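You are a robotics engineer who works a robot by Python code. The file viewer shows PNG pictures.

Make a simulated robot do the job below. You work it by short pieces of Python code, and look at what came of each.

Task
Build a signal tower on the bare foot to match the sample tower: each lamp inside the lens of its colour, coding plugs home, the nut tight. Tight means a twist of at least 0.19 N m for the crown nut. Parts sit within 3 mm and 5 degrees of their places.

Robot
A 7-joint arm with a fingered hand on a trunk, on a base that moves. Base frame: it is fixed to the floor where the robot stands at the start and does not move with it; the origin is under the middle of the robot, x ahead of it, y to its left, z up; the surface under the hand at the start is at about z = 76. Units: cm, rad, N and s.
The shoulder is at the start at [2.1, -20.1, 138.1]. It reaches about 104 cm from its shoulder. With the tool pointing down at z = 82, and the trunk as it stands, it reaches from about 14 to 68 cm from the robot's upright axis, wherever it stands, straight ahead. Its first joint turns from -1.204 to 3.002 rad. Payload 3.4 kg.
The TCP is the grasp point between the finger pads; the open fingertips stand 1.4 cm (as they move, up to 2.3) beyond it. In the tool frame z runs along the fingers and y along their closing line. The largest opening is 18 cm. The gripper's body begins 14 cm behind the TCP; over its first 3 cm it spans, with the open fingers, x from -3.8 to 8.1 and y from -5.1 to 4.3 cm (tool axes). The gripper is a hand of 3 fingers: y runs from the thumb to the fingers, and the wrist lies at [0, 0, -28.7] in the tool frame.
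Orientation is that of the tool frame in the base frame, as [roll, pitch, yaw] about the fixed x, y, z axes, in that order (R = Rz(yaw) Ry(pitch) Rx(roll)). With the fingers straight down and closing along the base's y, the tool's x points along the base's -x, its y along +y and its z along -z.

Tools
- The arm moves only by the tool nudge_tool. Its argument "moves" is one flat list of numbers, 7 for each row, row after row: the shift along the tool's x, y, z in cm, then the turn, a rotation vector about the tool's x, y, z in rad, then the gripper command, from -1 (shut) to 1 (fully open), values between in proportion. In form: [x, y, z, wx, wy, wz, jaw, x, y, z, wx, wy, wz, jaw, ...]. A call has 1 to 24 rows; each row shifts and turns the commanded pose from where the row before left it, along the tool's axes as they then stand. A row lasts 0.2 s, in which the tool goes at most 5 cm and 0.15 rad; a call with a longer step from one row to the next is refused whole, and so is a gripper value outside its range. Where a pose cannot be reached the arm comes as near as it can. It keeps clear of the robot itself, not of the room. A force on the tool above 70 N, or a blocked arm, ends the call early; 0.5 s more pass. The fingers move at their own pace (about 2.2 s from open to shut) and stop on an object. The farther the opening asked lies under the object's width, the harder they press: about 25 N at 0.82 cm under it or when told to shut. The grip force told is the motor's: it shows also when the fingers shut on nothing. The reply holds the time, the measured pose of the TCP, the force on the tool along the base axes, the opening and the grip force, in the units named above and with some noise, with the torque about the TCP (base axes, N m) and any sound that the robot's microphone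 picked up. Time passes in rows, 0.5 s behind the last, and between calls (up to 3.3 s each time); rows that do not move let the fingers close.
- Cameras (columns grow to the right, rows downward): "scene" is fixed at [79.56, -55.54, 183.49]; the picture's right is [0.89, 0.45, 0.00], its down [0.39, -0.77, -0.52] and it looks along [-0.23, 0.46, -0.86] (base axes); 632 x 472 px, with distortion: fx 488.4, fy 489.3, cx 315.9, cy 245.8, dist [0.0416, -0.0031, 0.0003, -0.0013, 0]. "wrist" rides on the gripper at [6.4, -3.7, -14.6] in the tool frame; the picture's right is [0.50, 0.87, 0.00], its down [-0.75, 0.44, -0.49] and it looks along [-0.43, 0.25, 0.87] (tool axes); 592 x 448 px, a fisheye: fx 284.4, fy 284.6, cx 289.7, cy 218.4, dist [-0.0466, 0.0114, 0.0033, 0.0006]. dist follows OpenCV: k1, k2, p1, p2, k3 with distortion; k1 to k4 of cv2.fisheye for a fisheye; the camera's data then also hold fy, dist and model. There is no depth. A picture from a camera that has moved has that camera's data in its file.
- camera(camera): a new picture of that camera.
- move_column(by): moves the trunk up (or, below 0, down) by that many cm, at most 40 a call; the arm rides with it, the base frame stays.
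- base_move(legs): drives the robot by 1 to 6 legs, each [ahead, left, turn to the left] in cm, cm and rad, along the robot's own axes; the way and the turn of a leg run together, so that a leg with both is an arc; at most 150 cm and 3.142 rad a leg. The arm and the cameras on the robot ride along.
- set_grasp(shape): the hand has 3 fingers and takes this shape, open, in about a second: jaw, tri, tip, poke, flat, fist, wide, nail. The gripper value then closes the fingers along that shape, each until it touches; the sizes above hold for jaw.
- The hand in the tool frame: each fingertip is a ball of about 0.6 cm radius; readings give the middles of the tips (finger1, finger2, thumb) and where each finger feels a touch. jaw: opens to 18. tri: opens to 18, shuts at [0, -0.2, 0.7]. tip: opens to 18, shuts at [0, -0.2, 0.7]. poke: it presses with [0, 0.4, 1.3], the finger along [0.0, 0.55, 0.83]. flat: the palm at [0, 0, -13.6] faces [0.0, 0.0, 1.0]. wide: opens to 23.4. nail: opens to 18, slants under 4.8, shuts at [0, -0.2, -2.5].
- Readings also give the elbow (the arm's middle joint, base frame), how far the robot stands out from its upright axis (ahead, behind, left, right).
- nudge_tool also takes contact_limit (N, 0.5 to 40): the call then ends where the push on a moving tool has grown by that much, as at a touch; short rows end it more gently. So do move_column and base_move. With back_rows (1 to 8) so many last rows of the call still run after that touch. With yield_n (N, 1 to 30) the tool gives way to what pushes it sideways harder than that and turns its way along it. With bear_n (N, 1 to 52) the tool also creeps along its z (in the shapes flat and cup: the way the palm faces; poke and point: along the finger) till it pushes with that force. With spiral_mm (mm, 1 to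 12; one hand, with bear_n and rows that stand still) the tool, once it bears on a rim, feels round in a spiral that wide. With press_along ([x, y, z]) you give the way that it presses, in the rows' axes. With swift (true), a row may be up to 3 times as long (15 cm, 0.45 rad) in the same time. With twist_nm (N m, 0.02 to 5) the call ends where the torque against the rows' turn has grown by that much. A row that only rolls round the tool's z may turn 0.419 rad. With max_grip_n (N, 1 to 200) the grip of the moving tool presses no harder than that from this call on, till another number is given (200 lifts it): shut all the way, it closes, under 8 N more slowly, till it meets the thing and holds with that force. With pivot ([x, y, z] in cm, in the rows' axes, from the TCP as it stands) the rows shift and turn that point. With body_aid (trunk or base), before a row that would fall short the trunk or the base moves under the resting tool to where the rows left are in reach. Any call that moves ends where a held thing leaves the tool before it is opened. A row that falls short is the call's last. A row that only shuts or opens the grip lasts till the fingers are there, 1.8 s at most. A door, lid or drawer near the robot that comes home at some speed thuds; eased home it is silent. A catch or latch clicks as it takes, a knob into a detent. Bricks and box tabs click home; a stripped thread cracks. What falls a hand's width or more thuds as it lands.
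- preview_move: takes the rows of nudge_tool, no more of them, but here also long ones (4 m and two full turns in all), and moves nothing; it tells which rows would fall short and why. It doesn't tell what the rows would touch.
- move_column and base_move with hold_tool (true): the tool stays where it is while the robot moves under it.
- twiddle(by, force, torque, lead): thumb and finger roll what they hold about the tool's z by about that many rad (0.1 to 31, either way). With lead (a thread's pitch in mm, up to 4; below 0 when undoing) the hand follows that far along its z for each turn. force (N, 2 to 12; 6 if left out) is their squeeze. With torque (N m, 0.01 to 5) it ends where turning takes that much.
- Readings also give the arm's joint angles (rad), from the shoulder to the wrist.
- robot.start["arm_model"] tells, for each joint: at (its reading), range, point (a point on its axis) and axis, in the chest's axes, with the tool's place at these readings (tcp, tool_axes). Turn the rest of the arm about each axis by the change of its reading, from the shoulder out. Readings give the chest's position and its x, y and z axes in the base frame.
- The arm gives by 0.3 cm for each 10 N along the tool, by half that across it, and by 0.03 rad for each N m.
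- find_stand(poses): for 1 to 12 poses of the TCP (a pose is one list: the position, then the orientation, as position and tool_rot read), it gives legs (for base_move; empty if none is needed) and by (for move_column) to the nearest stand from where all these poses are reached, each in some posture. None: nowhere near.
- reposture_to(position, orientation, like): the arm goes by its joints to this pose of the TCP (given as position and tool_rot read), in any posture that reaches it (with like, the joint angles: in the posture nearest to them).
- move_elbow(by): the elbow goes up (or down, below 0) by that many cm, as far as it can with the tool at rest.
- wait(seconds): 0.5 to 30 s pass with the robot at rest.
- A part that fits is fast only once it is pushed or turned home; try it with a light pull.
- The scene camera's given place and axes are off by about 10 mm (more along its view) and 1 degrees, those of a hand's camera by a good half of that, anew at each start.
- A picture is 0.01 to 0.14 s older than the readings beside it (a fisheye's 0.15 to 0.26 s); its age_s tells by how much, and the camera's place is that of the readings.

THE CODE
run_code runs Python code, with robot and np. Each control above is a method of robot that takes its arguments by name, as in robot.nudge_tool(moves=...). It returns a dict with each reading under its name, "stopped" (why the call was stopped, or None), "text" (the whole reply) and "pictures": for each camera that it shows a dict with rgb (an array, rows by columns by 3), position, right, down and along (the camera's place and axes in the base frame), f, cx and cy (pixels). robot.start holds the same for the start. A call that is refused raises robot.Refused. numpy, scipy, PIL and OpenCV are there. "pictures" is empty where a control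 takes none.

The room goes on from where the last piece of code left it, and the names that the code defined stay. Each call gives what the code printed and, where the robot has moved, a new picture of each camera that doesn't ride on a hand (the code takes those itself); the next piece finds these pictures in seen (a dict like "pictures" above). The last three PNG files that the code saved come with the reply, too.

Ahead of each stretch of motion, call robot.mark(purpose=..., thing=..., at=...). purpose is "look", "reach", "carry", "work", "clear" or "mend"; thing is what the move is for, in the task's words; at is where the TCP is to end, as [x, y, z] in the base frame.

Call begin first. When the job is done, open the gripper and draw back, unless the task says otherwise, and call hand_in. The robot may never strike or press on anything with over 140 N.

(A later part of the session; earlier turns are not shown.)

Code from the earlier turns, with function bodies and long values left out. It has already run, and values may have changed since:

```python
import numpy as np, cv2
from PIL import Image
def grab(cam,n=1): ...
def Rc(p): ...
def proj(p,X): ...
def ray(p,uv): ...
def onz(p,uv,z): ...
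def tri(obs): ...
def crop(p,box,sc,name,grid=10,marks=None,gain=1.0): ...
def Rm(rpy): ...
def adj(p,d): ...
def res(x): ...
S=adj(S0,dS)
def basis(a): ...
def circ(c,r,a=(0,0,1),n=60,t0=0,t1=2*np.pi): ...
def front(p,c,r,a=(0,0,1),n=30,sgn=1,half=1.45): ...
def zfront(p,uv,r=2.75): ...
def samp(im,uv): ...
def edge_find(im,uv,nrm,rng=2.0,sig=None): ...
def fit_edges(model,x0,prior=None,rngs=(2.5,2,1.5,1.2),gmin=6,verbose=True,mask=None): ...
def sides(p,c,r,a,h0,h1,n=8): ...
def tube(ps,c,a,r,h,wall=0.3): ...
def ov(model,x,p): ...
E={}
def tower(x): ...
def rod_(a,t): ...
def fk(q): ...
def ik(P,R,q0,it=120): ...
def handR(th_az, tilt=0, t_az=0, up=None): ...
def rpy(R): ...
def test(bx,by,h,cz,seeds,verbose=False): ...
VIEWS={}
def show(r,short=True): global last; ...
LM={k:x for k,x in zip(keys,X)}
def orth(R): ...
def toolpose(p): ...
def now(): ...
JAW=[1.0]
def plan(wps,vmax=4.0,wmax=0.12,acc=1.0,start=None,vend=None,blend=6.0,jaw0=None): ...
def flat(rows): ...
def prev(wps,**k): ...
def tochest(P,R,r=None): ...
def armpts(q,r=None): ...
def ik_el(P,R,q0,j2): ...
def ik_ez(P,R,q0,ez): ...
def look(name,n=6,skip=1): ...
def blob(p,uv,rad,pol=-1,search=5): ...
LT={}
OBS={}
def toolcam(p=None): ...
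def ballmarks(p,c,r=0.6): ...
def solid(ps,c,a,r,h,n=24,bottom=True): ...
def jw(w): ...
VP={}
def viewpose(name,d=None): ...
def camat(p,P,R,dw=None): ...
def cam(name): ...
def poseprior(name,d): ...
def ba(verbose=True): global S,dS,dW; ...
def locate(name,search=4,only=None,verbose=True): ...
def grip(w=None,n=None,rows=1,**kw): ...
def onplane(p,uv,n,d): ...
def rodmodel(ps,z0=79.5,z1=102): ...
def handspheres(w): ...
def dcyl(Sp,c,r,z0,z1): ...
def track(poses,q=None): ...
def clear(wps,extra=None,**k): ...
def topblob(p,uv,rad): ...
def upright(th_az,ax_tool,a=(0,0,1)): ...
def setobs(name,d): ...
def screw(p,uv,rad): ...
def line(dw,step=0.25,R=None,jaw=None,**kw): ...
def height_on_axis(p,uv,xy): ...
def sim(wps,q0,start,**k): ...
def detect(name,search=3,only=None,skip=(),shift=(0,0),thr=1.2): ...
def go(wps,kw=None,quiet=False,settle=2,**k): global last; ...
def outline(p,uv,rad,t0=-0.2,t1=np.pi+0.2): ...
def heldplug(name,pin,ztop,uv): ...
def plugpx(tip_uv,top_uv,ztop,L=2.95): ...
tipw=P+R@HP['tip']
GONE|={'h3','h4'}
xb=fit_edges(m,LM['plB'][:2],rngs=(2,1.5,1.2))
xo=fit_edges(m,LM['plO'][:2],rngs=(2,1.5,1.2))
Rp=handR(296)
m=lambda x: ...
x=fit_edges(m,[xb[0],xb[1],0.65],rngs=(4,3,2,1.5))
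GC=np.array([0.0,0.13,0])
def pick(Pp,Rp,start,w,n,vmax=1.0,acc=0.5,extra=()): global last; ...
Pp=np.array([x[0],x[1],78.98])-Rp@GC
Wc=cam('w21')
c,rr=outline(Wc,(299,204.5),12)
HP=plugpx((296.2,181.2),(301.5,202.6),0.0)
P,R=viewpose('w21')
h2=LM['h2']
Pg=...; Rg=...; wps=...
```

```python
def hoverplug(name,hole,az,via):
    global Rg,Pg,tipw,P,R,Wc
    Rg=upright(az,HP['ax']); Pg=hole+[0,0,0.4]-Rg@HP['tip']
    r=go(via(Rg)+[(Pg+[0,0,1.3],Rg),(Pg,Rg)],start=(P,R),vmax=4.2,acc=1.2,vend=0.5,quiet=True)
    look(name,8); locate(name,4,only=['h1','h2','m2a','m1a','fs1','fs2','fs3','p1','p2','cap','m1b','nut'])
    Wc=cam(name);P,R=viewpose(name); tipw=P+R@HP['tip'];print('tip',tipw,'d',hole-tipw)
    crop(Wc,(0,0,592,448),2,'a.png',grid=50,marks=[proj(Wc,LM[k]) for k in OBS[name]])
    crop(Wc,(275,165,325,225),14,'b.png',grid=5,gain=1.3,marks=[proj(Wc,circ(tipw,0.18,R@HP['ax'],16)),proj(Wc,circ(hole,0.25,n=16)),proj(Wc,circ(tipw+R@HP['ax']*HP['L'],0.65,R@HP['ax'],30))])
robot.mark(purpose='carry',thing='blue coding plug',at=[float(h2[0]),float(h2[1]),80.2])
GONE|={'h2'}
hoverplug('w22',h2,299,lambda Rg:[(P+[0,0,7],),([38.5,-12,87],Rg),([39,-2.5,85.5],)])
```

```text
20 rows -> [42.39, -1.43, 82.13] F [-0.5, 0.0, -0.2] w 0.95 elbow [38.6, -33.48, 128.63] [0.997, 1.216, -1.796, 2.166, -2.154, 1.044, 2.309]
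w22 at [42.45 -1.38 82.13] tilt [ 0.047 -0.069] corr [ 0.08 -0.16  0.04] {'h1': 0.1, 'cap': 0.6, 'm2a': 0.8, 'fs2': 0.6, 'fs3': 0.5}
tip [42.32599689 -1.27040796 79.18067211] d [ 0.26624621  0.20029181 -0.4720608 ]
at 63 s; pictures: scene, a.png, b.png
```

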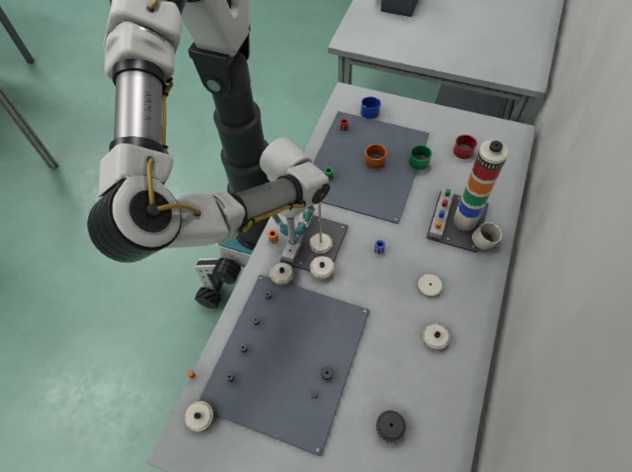

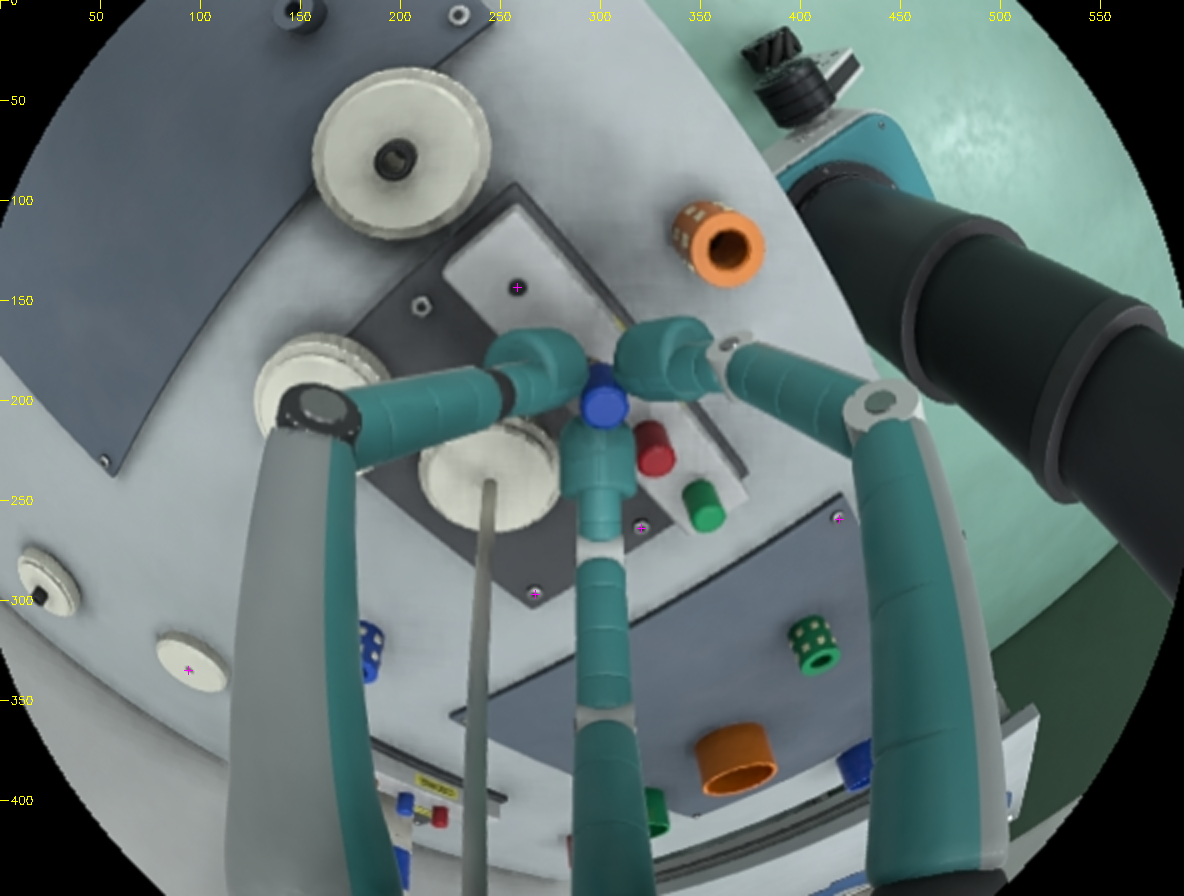

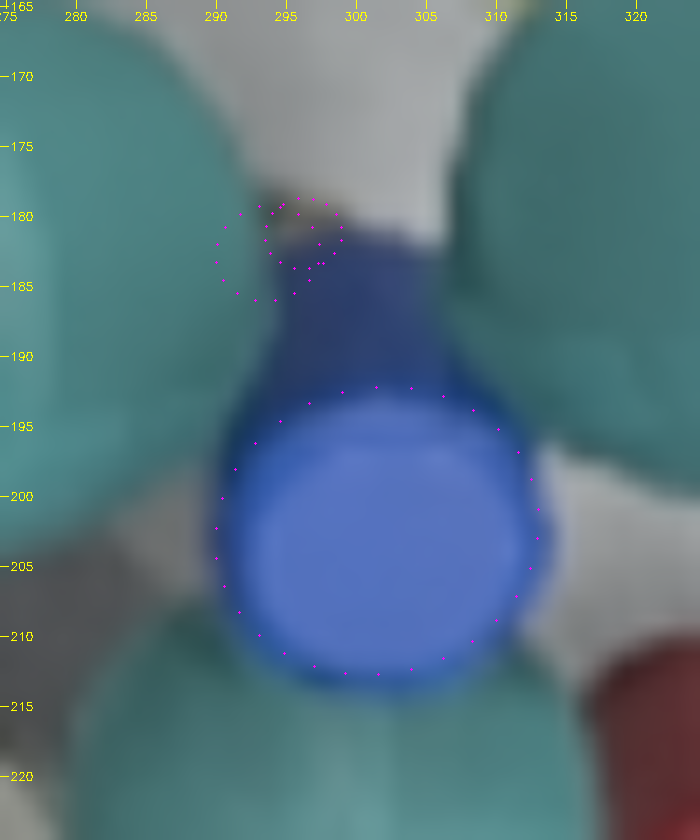

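```python
def insertplug(d):
    z0=P[2]
    rows=[[*(R.T@np.array([d[0]*0.6,d[1]*0.6,-0.05])),0,0,0,-1],[*(R.T@np.array([d[0]*0.4,d[1]*0.4,-0.05])),0,0,0,-1],[*(R.T@np.array([0,0,-0.1])),0,0,0,-1]]
    n=int(round((-d[2]+0.55-0.2)/0.17)); rows+=[[*(R.T@np.array([0,0,-0.17])),0,0,0,-1]]*n
    r=robot.nudge_tool(moves=flat(rows),contact_limit=5); print(r['stopped']); show(r)
    if r['stopped'] is None and r['contact_force'][2]<5:
        r=line([0,0,-1.75],0.175,R=R,contact_limit=18,max_grip_n=22)
    return r
robot.mark(purpose='work',thing='blue coding plug',at=[42.7,-1.2,80.2])
r=insertplug(h2-tipw-[0,0.02,0])
look('w23',6); locate('w23',4,only=['h1','m2a','m1a','fs1','fs2','fs3','p1','cap','m1b'])
Wc=cam('w23'); c,_=outline(Wc,(302,205),12); print(c,height_on_axis(Wc,c,h2),h2)
crop(Wc,(275,165,325,225),14,'b.png',grid=5,gain=1.3,marks=[proj(Wc,circ(h2,0.65,n=30)),proj(Wc,circ(h2+[0,0,1.8],0.65,n=30))])
```

```text
None
clock: 65.1
position: [42.78, -1.07, 81.18]
tool_rot: [3.059, -0.007, -2.631]
contact_force: [-0.5, -0.8, 3.4]
torque: [-0.03, 0.0, 0.0]
grip_width: 0.95
grip_force: 5.7
fingertips: [[0.95, 0.58, 0.62], [-1.01, 0.68, 0.72], [-0.02, -0.91, 0.71]]
touch: [[0.73, 0.44, 0.8], [-0.59, 0.39, 0.75], [-0.04, -0.56, 0.78]]
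joint angles: [0.981, 1.194, -1.794, 2.138, -2.164, 1.033, 2.313]
elbow: [38.96, -33.13, 127.87]
joints allow a turn about the tool's z of: [0.698, -5.585]
trunk travel left (down, up): [-48.8, 5.4]
stopped stopped in row 10: the force on the tool changed by as much as was asked; the commanded pose now lies on the row's line, as far along as the tool got
clock: 67.8
position: [42.77, -1.11, 80.22]
tool_rot: [3.059, -0.009, -2.631]
contact_force: [-0.8, -0.4, 2.0]
torque: [0.03, 0.02, 0.03]
grip_width: 1.33
grip_force: 22.1
fingertips: [[0.95, 0.53, 0.52], [-0.9, 0.51, 0.58], [-0.01, -0.79, 0.46]]
touch: [[0.64, 0.37, 0.6], [-0.63, 0.39, 0.58], [0.06, -0.37, 0.47]]
joint angles: [0.962, 1.18, -1.791, 2.114, -2.171, 1.019, 2.307]
elbow: [39.11, -33.01, 127.69]
joints allow a turn about the tool's z of: [0.698, -5.585]
trunk travel left (down, up): [-48.7, 5.5]
heard: snap
stopped in row 10: the force on the tool changed by as much as was asked; the commanded pose now lies on the row's line, as far along as the tool got
w23 at [42.76 -1.18 80.14] tilt [ 0.048 -0.068] corr [ 0.09 -0.13 -0.04] {'h1': 0.1, 'cap': 0.1, 'fs2': 1.4, 'fs3': 1.3}
[303.37901884 204.95671407] (80.49, array([-0.4,  0.1])) [42.5922431  -1.07011615 78.70861131]
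at 68 s; pictures: scene, b.png
```

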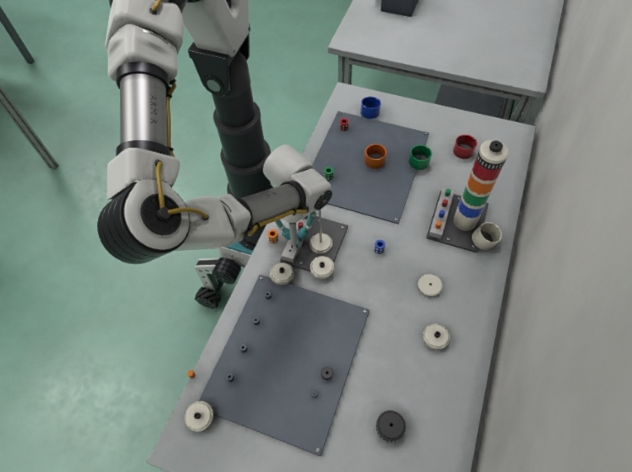

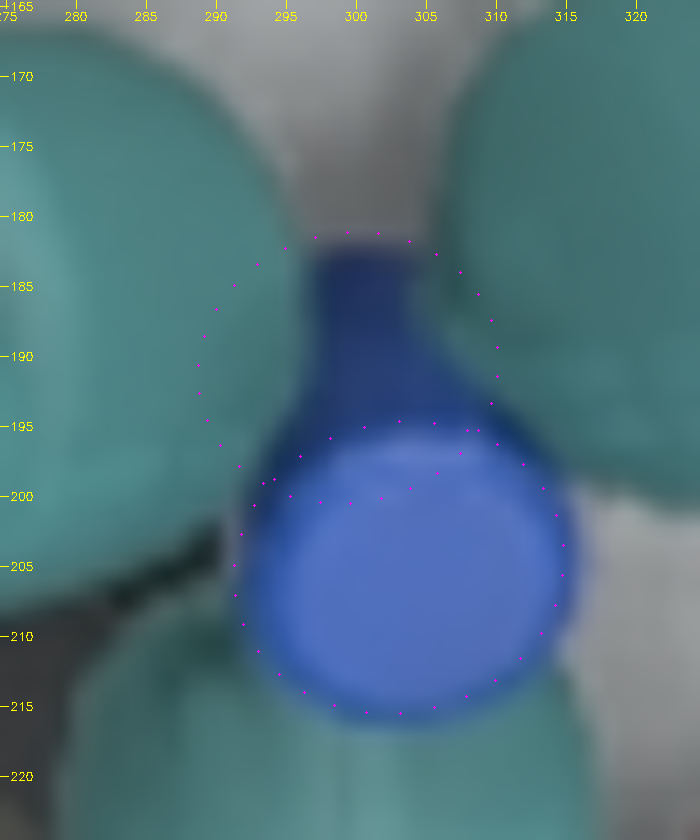

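```python
m=lambda x:solid([S,cam('w0'),cam('w20'),cam('w21')],x[:3],(0,0),0.66,1.66)
xo=fit_edges(m,[xo[0],xo[1],77.2],rngs=(3,2,1.5,1.2))
P,R=viewpose('w23')
Rp=handR(24); Pp=np.array([xo[0],xo[1],81.5])-Rp@GC
wps=[(P+[0,0,4],R,jw(2.4)),([39.5,-4,86.5],handR(299),jw(2.6)),([38.5,-14,87],handR(310),jw(3)),([38.5,-39,86],Rp),(Pp,Rp,jw(3.0))]
JAW[0]=jw(2.3)
q,st=sim(wps,last['joint angles'],(P,R),vmax=4,acc=1.1,vend=0.6,wmax=0.14)
h1=LM['h1']
back=[([xo[0],xo[1],86],),([41.5,-10,86],),([h1[0],h1[1],83.3],),([h1[0],h1[1],80.2],)]
sim(back,q,st,vmax=4,acc=1.3)
prev(wps+back,vmax=4.4)
```

```text
fit [ 38.486 -41.324  77.275] sd [0.012 0.011 0.017] medres px 0.19 n 221
19 rows {'hand-rod': (1.3, 0), 'arm-rod': (2.5, 0)} q [ 0.93  1.8  -2.02  1.57 -1.28  0.51 -0.72] margin [1.9 0.7 0.5 0.2 0.6 0.9 0.7] elbow [ 20. -39. 141.] err 0.0
14 rows {'hand-rod': (2.1, 12), 'arm-rod': (3.5, 13)} q [ 0.87  1.24 -1.71  2.13 -2.25  1.06  0.81] margin [2.  0.7 0.6 0.3 0.6 0.9 2.2] elbow [ 37. -34. 128.] err 0.0
12 rows: every row is in reach
fingertips at the last pose, as now bent (base frame): [[43.1, -5.8, 79.5], [42.3, -4.1, 79.5], [43.8, -4.4, 79.6]]
at 68 s; pictures: scene
```

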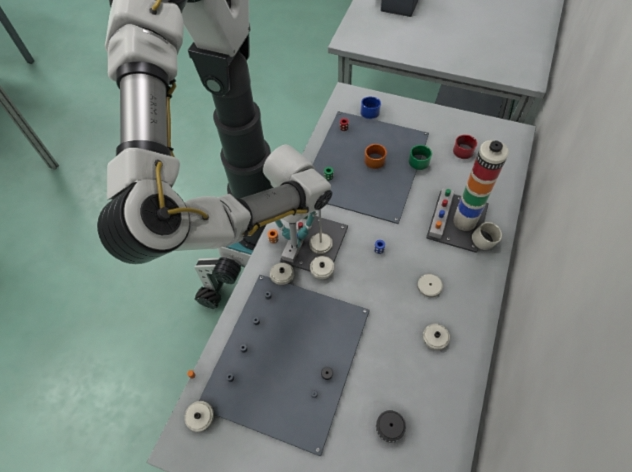

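```python
robot.mark(purpose='clear',thing='blue coding plug',at=[42.7,-1.2,84.2])
r=robot.nudge_tool(moves=flat([[0,0,-0.1,0,0,0,jw(2.3)]]),max_grip_n=8); JAW[0]=jw(2.3); print(r['grip_width'],r['contact_force'])
robot.mark(purpose='reach',thing='orange coding plug',at=[float(Pp[0]),float(Pp[1]),79.0])
r=go(wps,start=(P+[0,0,0.1],R),vmax=4,acc=1.1,vend=0.6,wmax=0.14,quiet=True)
look('w24',8); locate('w24',4)
Wc=cam('w24')
m=lambda x:solid([Wc],[x[0],x[1],77.22],(0,0),x[2],1.66)
x=fit_edges(m,[xo[0],xo[1],0.65],rngs=(4,3,2,1.5))
P,R=viewpose('w24'); print('plug in tool',R.T@(np.array([x[0],x[1],78.3])-P))
crop(Wc,(0,0,592,448),2,'a.png',grid=50,marks=[proj(Wc,LM[k]) for k in OBS['w24']])
crop(Wc,(255,140,340,225),9,'b.png',grid=5,marks=ov(m,x,Wc))
```

```text
1.86 [-0.1, -0.7, 1.1]
21 rows -> [38.87, -41.4, 81.46] F [0.2, 0.7, -0.4] w 2.96 elbow [20.32, -39.33, 141.41] [0.902, 1.812, -1.984, 1.599, -1.326, 0.511, -0.668]
w24 at [ 38.67 -41.22  81.45] tilt [ 0.002 -0.001] corr [ 0.05 -0.08  0.03] {'h1': 0.1, 'p2': 0.2, 'p4': 0.1, 'laO': 0.8, 'fs1': 0.4}
fit [ 38.489 -41.27    0.672] sd [0.005 0.005 0.004] medres px 0.12 n 58
plug in tool [-0.01607035  0.1802799   3.14812903]
at 74 s; pictures: scene, a.png, b.png
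```

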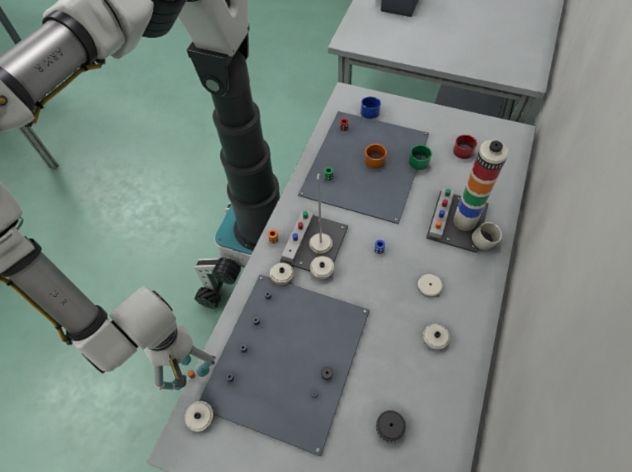

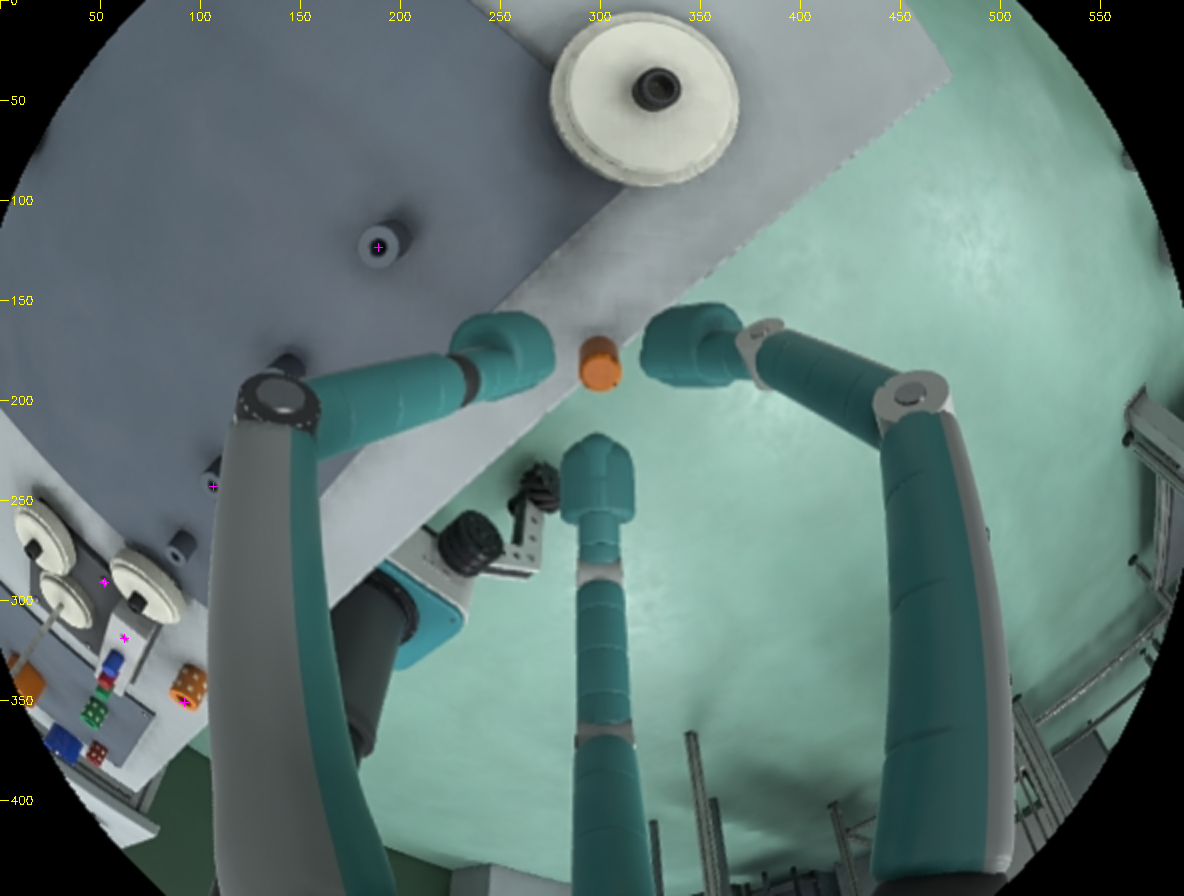

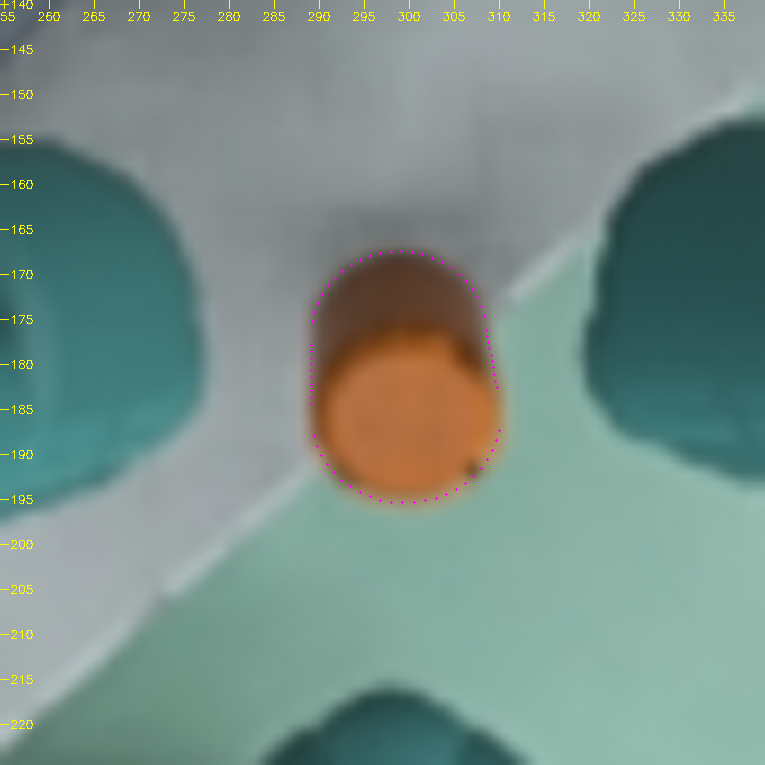

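```python
GC=np.array([0.03,0.17,0])
Pp=np.array([x[0],x[1],79.0])-Rp@GC
r=pick(Pp,Rp,(P,R),2.4,6)
look('w25',6); locate('w25',3); Wc=cam('w25')
c,rr=outline(Wc,(300,203.5),12); print(c,rr)
crop(Wc,(270,165,330,225),12,'b.png',grid=5,gain=1.5,marks=[c])
```

```text
None
clock: 76.2
position: [38.64, -41.33, 79.15]
tool_rot: [3.142, 0.002, -1.152]
contact_force: [-0.2, 1.4, 0.5]
mean force: [-0.01, -0.06, 0.26]
torque: [0.01, -0.02, 0.01]
grip_width: 1.24
grip_force: 6.3
fingertips: [[0.95, 0.58, 0.68], [-0.99, 0.58, 0.71], [0.01, -1.13, 0.74]]
touch: [[0.61, 0.38, 0.64], [-0.6, 0.45, 0.67], [-0.08, -0.68, 0.66]]
joint angles: [0.894, 1.754, -2.039, 1.552, -1.276, 0.45, -0.696]
elbow: [22.05, -39.05, 139.79]
joints allow a turn about the tool's z of: [3.84, -2.269]
trunk travel left (down, up): [-48.7, 5.5]
w25 at [ 38.65 -41.21  79.15] tilt [ 0.004 -0.   ] corr [ 0.07  0.03 -0.04] {'h1': 0.1, 'p2': 0.7, 'p3': 0.1, 'p4': 0.2, 'm2a': 0.5, 'fs1': 0.6}
[300.39021058 203.68944699] 12.10382238586094
at 76 s; pictures: scene, b.png
```

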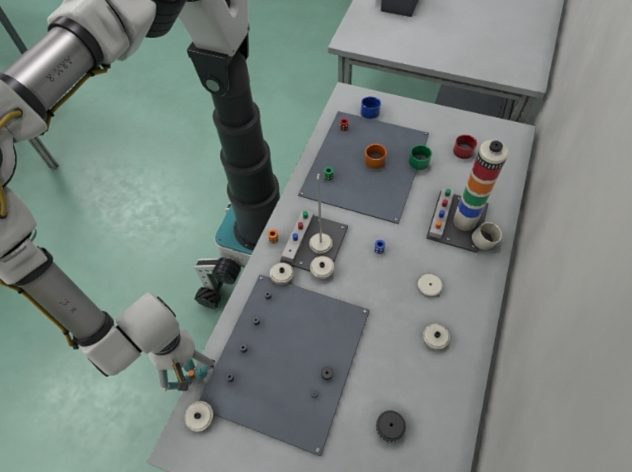

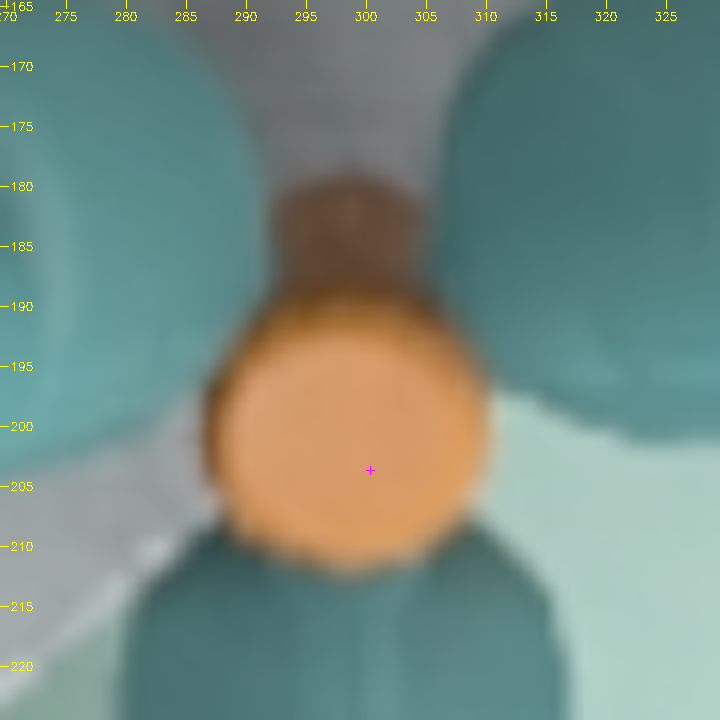

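```python
HP=plugpx((298.7,181.4),(298.6,200.9),0.2)
P,R=viewpose('w25')
Rg=upright(24,HP['ax']); Pg=h1+[0,0,0.4]-Rg@HP['tip']
via=lambda Rg:[(P+[0,0,7],),([41.5,-10,86],Rg)]
sim(via(Rg)+[(Pg+[0,0,1.3],Rg),(Pg-[0,0,1.9],)],last['joint angles'],(P,R),vmax=4.2,acc=1.2)
robot.mark(purpose='carry',thing='orange coding plug',at=[float(h1[0]),float(h1[1]),80.4])
GONE|={'h1'}
hoverplug('w26',h1,24,via)
```

```text
{'tip': array([0.02776643, 0.10545006, 3.15      ]), 'ax': array([-0.01535569, -0.0303505 , -0.99942136]), 'L': np.float64(2.951707983652973)} 1.9
15 rows {'hand-rod': (2.4, 13), 'arm-rod': (4.4, 14)} q [ 0.86  1.26 -1.71  2.14 -2.27  1.02  0.81] margin [2.  0.7 0.5 0.3 0.6 0.9 2.2] elbow [ 36. -35. 129.] err 0.0
17 rows -> [43.07, -4.49, 82.08] F [0.1, 0.5, 0.8] w 1.21 elbow [36.24, -34.95, 129.21] [0.918, 1.286, -1.724, 2.206, -2.264, 1.059, 0.838]
w26 at [43.04 -4.51 82.06] tilt [-0.025 -0.028] corr [ 0.03 -0.15 -0.03] {'p1': 0.1, 'p2': 0.2, 'm1a': 0.1, 'fs1': 0.8, 'fs2': 0.2}
tip [43.0392336  -4.48555291 78.90327319] d [-0.00893327 -0.15627836 -0.19520624]
at 80 s; pictures: scene, a.png, b.png
```

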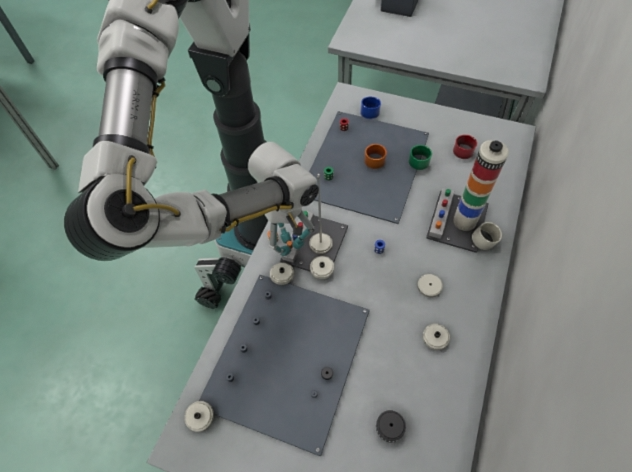

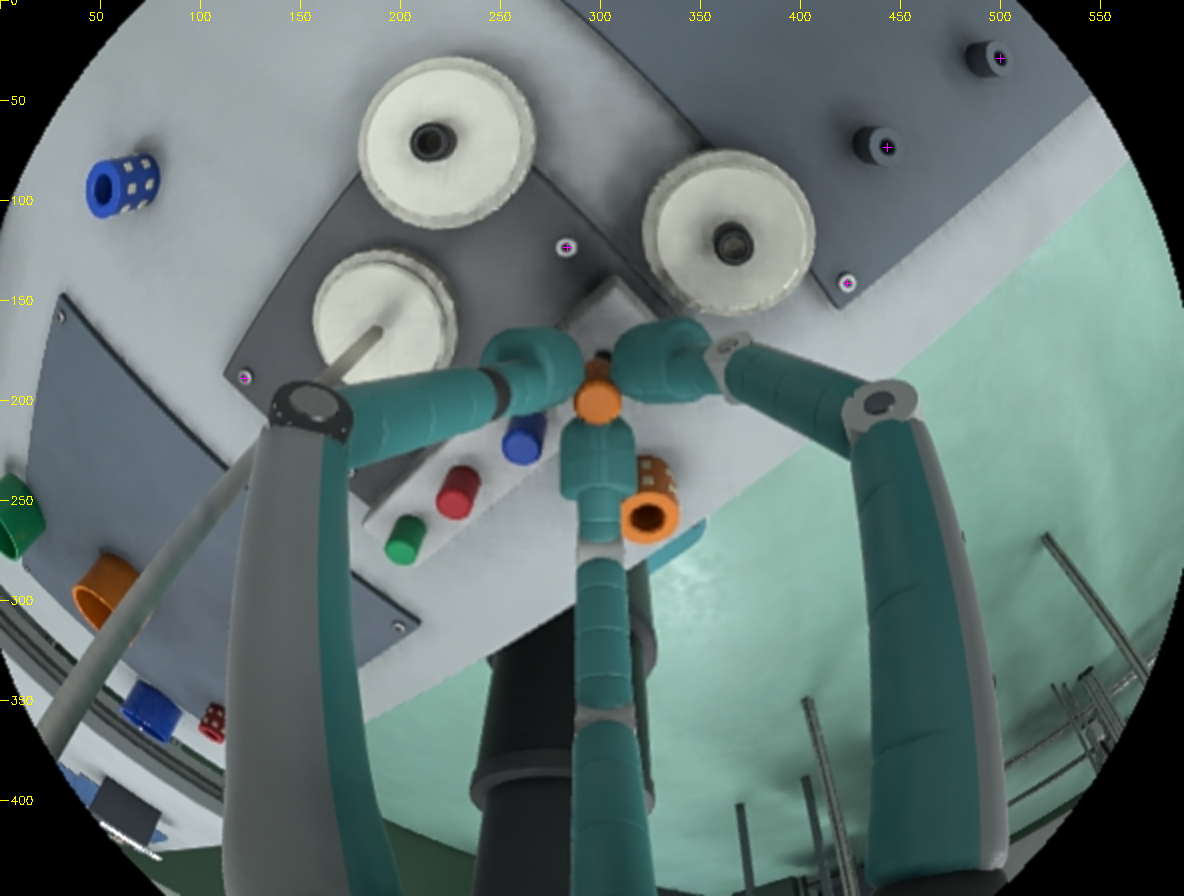

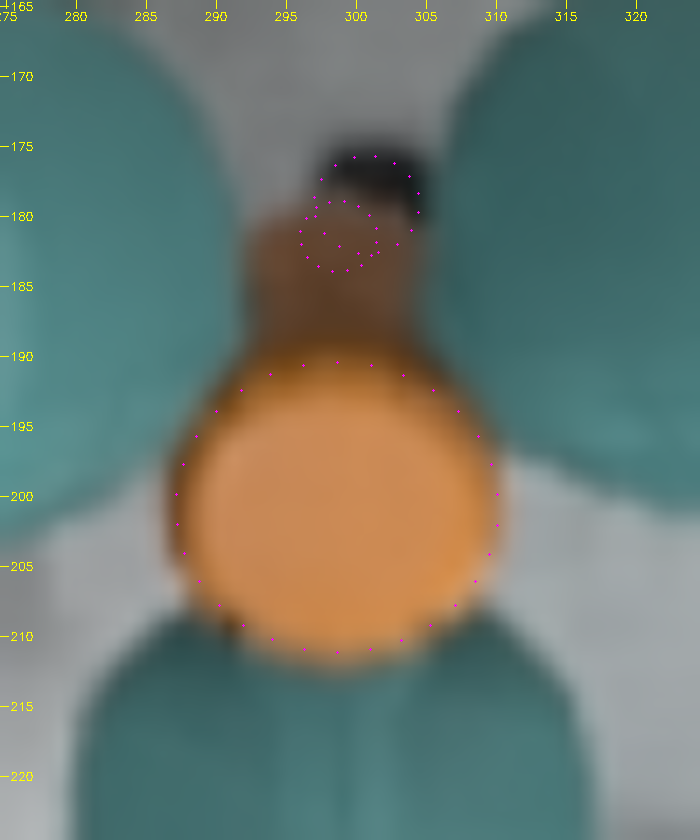

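```python
hh=onz(Wc,(301.2,178.9),h1[2])[0]; print(hh-tipw)
robot.mark(purpose='work',thing='orange coding plug',at=[43.03,-4.7,80.4])
r=insertplug(hh-tipw)
look('w27',6); locate('w27',4,only=['m2a','m1a','fs1','fs2','fs3','p1','p2','cap','m1b'])
Wc=cam('w27'); c,_=outline(Wc,(300,203.5),12); print(c,height_on_axis(Wc,c,h1),h1)
crop(Wc,(275,165,325,225),14,'b.png',grid=5,gain=1.3,marks=[proj(Wc,circ(h1,0.65,n=30)),proj(Wc,circ(h1+[0,0,1.8],0.65,n=30))])
```

```text
[-0.01459121 -0.19327449 -0.19520624]
None
clock: 81.9
position: [42.96, -4.83, 81.39]
tool_rot: [-3.108, 0.014, -1.153]
contact_force: [-0.3, -0.9, 3.4]
torque: [-0.01, -0.02, 0.0]
grip_width: 1.2
grip_force: 5.7
fingertips: [[0.88, 0.59, 0.71], [-0.99, 0.58, 0.71], [0.06, -1.11, 0.63]]
touch: [[0.63, 0.41, 0.74], [-0.59, 0.49, 0.69], [-0.03, -0.65, 0.61]]
joint angles: [0.904, 1.283, -1.728, 2.192, -2.278, 1.049, 0.838]
elbow: [36.29, -35.02, 129.0]
joints allow a turn about the tool's z of: [2.269, -4.189]
trunk travel left (down, up): [-48.7, 5.5]
stopped None
clock: 84.4
position: [42.94, -4.59, 80.31]
tool_rot: [-3.104, 0.008, -1.152]
contact_force: [0.2, -0.7, 18.3]
torque: [-0.03, 0.06, -0.01]
grip_width: 1.45
grip_force: 21.8
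fingertips: [[0.79, 0.55, 0.61], [-0.87, 0.61, 0.63], [-0.08, -0.97, 0.44]]
touch: [[0.57, 0.46, 0.57], [-0.58, 0.41, 0.61], [-0.05, -0.7, 0.46]]
joint angles: [0.887, 1.262, -1.728, 2.162, -2.295, 1.033, 0.843]
elbow: [36.69, -34.72, 128.59]
joints allow a turn about the tool's z of: [2.269, -4.189]
trunk travel left (down, up): [-48.7, 5.5]
heard: snap
w27 at [43.   -4.75 80.23] tilt [-0.029 -0.023] corr [ 0.06 -0.2  -0.11] {'p1': 0.1, 'm1a': 0.5, 'm2a': 0.5, 'fs1': 0.4, 'fs2': 0.3}
[299.27251298 204.12861969] (80.41, array([-2.5, -0.1])) [43.03030033 -4.64183127 78.70806695]
at 84 s; pictures: scene, b.png
```

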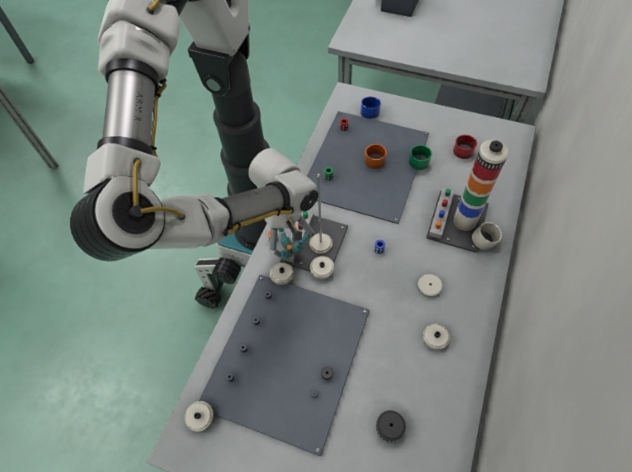

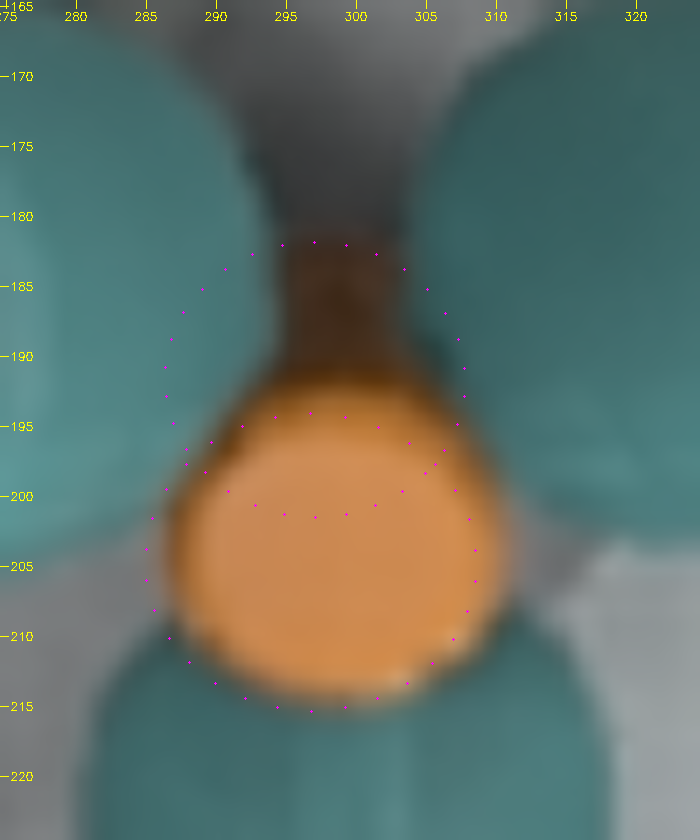

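```python
for n in ('w13','w14','w13b','w16','w17','w19','w21','w23','w25','w27'): OBS.pop(n,None)
for k in ('m1a','m1b','m1c','m2a','m2b','fs1','fs2','fs3','ss1'): LT[k]=(1,0.3,0.4)
ba(False)
cs={n:cam(n) for n in VIEWS if n in VP}
m=lambda x:tube([S,cs['w0'],cs['w1']],x[:3],x[3:5],x[5],x[6])
E['sleeve']=fit_edges(m,[84.7,20.8,76.9,0.226,0.016,2.9,4.06],prior=lambda x:(x[5]-2.88)/0.03)
crop(cs['w1'],(340,240,380,285),16,'a.png',grid=5,marks=ov(m,E['sleeve'],cs['w1']))
def tower(x):
    out=[]
    for p in (S,cs['w0'],cs['w1']):
        for z in x[3:]: out.append((p,front(p,[x[0],x[1],z],x[2],half=1.1)))
        out+=[(p,q) for q in sides(p,[x[0],x[1],0],x[2],(0,0,1),83,100,40)]
    return out
T=fit_edges(tower,[78.9,24.0,2.88,77,82.8,86.4,87.6,91.2,92.4,96,97.2,100.8],rngs=(2,1.5,1.2,1))
crop(cs['w22'],(140,20,300,280),4,'b.png',grid=10)
crop(cs['w26'],(145,15,425,210),5,'c.png',grid=10)
```

```text
dW [-0.4282  0.201   0.4741 -0.0002 -0.0044  0.0133] sd [0.0374 0.0873 0.1502 0.001  0.0009 0.0011] cam in tool [  5.84  -3.87 -14.27]
fit [84.646 20.791 76.685  0.272  0.056  2.799  3.775] sd [0.024 0.037 0.042 0.007 0.008 0.015 0.03 ] medres px 0.19 n 297
fit [ 78.975  24.063   2.856  76.882  82.745  86.307  87.516  91.138  92.271  95.936  97.07  100.756] sd [0.008 0.017 0.008 0.032 0.026 0.024 0.024 0.022 0.022 0.021 0.021 0.02 ] medres px 0.13 n 971
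at 84 s; pictures: a.png, b.png, c.png
```

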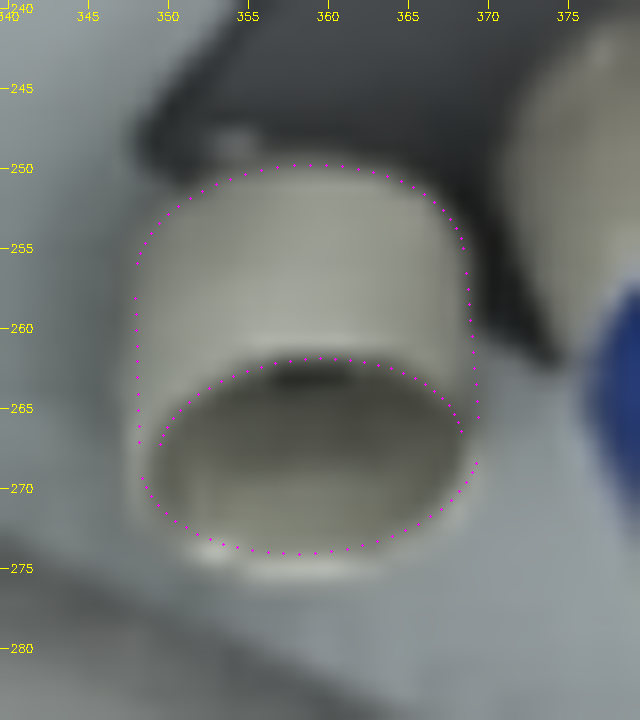

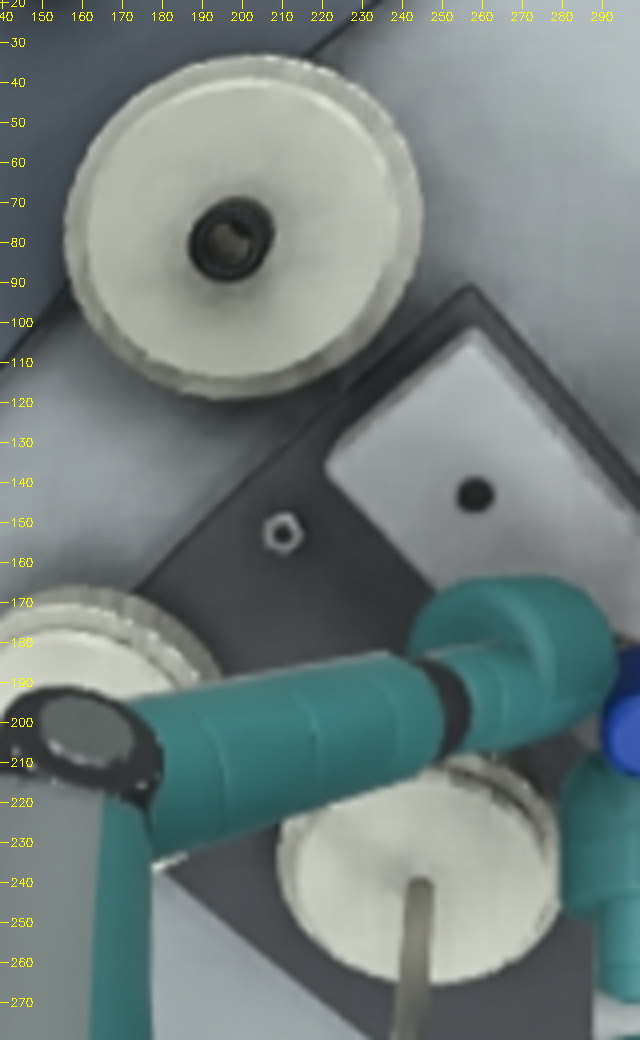

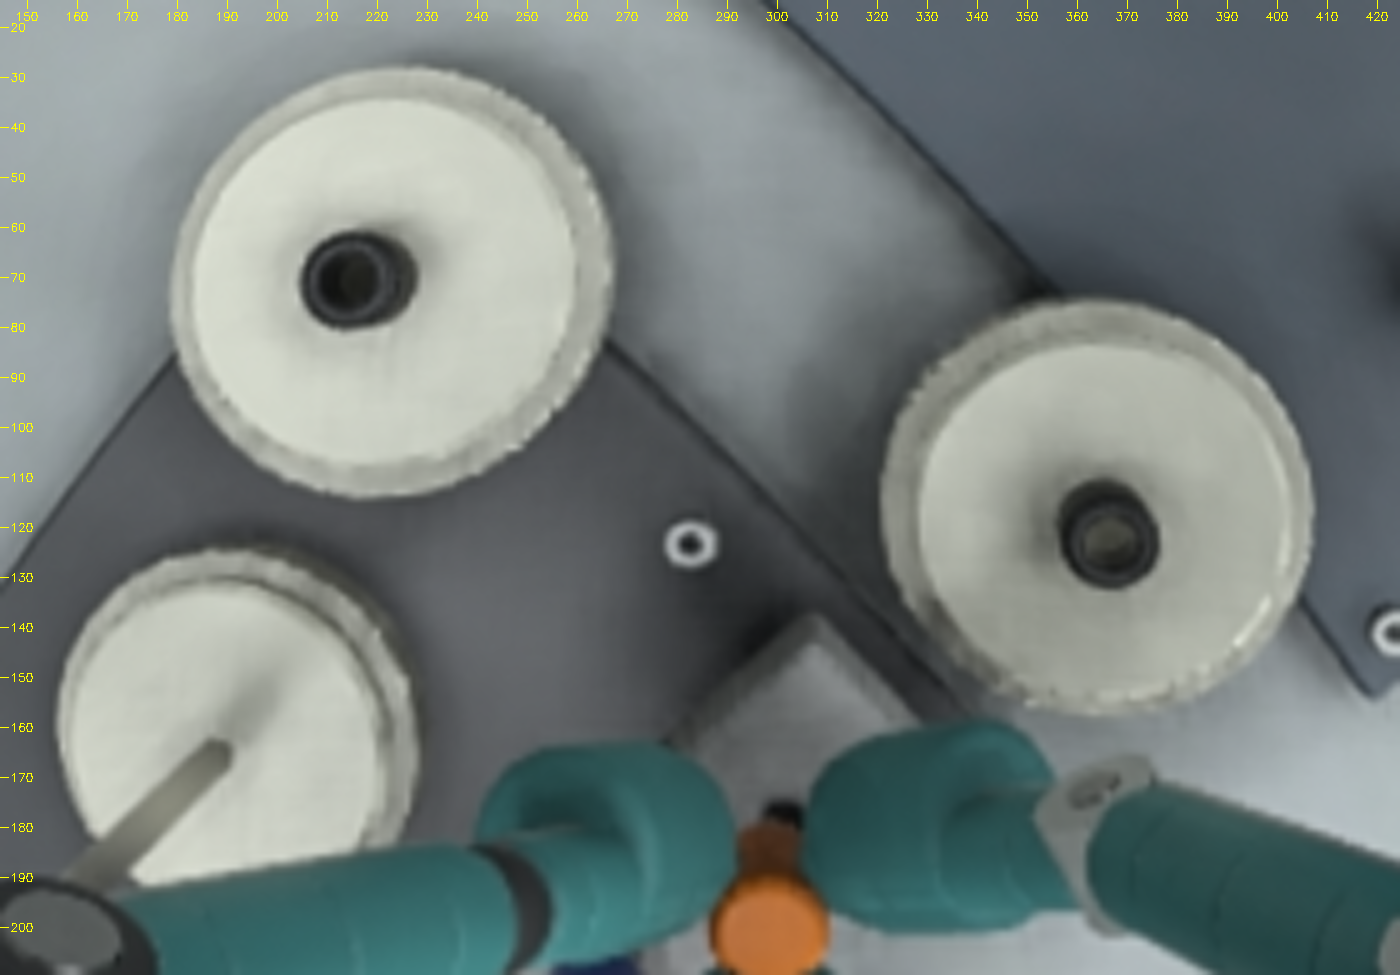

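```python
def tealmask(p,uv):
    c=samp(p['rgb'],uv[:,None,:]+np.array([[0,0],[2.5,0],[-2.5,0],[0,2.5],[0,-2.5]]))
    t=((c[...,1]-c[...,0]>17)&(c[...,2]-c[...,0]>15)&(np.abs(c[...,2]-c[...,1])<12)).any(1)
    H,Wd=p['rgb'].shape[:2]
    return (~t)&(uv[:,0]>3)&(uv[:,1]>3)&(uv[:,0]<Wd-4)&(uv[:,1]<H-4)
def unit(ax,ay): a=np.array([ax,ay,1.]); return a/np.linalg.norm(a)
def disc(ps,c,a,g,bush=True):
    R_,t,rs,hs,rb,hb=g; c=np.array(c); out=[]
    for p in ps:
        out+=[(p,front(p,c,R_,a,36,sgn=-1)),(p,front(p,c-t*a,R_,a,36)),(p,front(p,c+hs*a,rs,a,36))]
        if bush: out+=[(p,front(p,c+hb*a,rb,a,16,sgn=-1)),(p,front(p,c+hs*a,rb,a,16))]
    return out
vA=[cs[n] for n in('w2','w6','w10','w15','w22','w26','w1')]+[S]; vB=[cs[n] for n in('w2','w3','w26','w1')]+[S]
mA=lambda x:disc(vA,x[:3],unit(*x[3:5]),x[10:])+disc(vB,x[5:8],unit(*x[8:10]),x[10:])
xd=fit_edges(mA,[43.8,-10.35,77.5,0,0.06,52.05,-4.85,78.0,0.0,-0.05,2.85,1.1,2.45,0.3,0.55,1.25],rngs=(3,3,2,1.5,1.2),mask=tealmask)
a_=crop(cs['w6'],(35,115,120,210),7,None,marks=ov(mA,xd,cs['w6']));b_=crop(cs['w3'],(345,250,445,345),7,None,marks=ov(mA,xd,cs['w3']))
Image.fromarray(np.hstack([a_,b_])).save('a.png')
vF=[cs[n] for n in('w2','w3','w11','w12','w26','w1')]+[S]
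mF=lambda x:disc(vF,x[:3],unit(0,0),[*x[3:7],0,0],False)
xf=fit_edges(mF,[48.5,1.4,77.7,2.85,0.85,2.45,0.3],rngs=(3,2,1.5,1.2),mask=tealmask)
crop(cs['w3'],(380,285,445,345),12,'b.png',marks=ov(mF,xf,cs['w3']))
crop(cs['w12'],(310,0,415,80),9,'c.png',marks=ov(mF,xf,cs['w12']))
```

```text
fit [ 43.812 -10.438  77.619  -0.022   0.157  52.053  -4.846  78.06    0.002  -0.006   2.96    0.93    2.601   0.443   0.618   1.311] sd [0.003 0.003 0.011 0.002 0.003 0.004 0.005 0.014 0.003 0.004 0.003 0.021 0.005 0.016 0.004 0.018] medres px 0.24 n 1528
fit [48.508  1.449 77.448  2.942  0.082  2.443  0.282] sd [0.003 0.004 0.013 0.005 0.024 0.006 0.02 ] medres px 0.19 n 655
at 84 s; pictures: a.png, b.png, c.png
```

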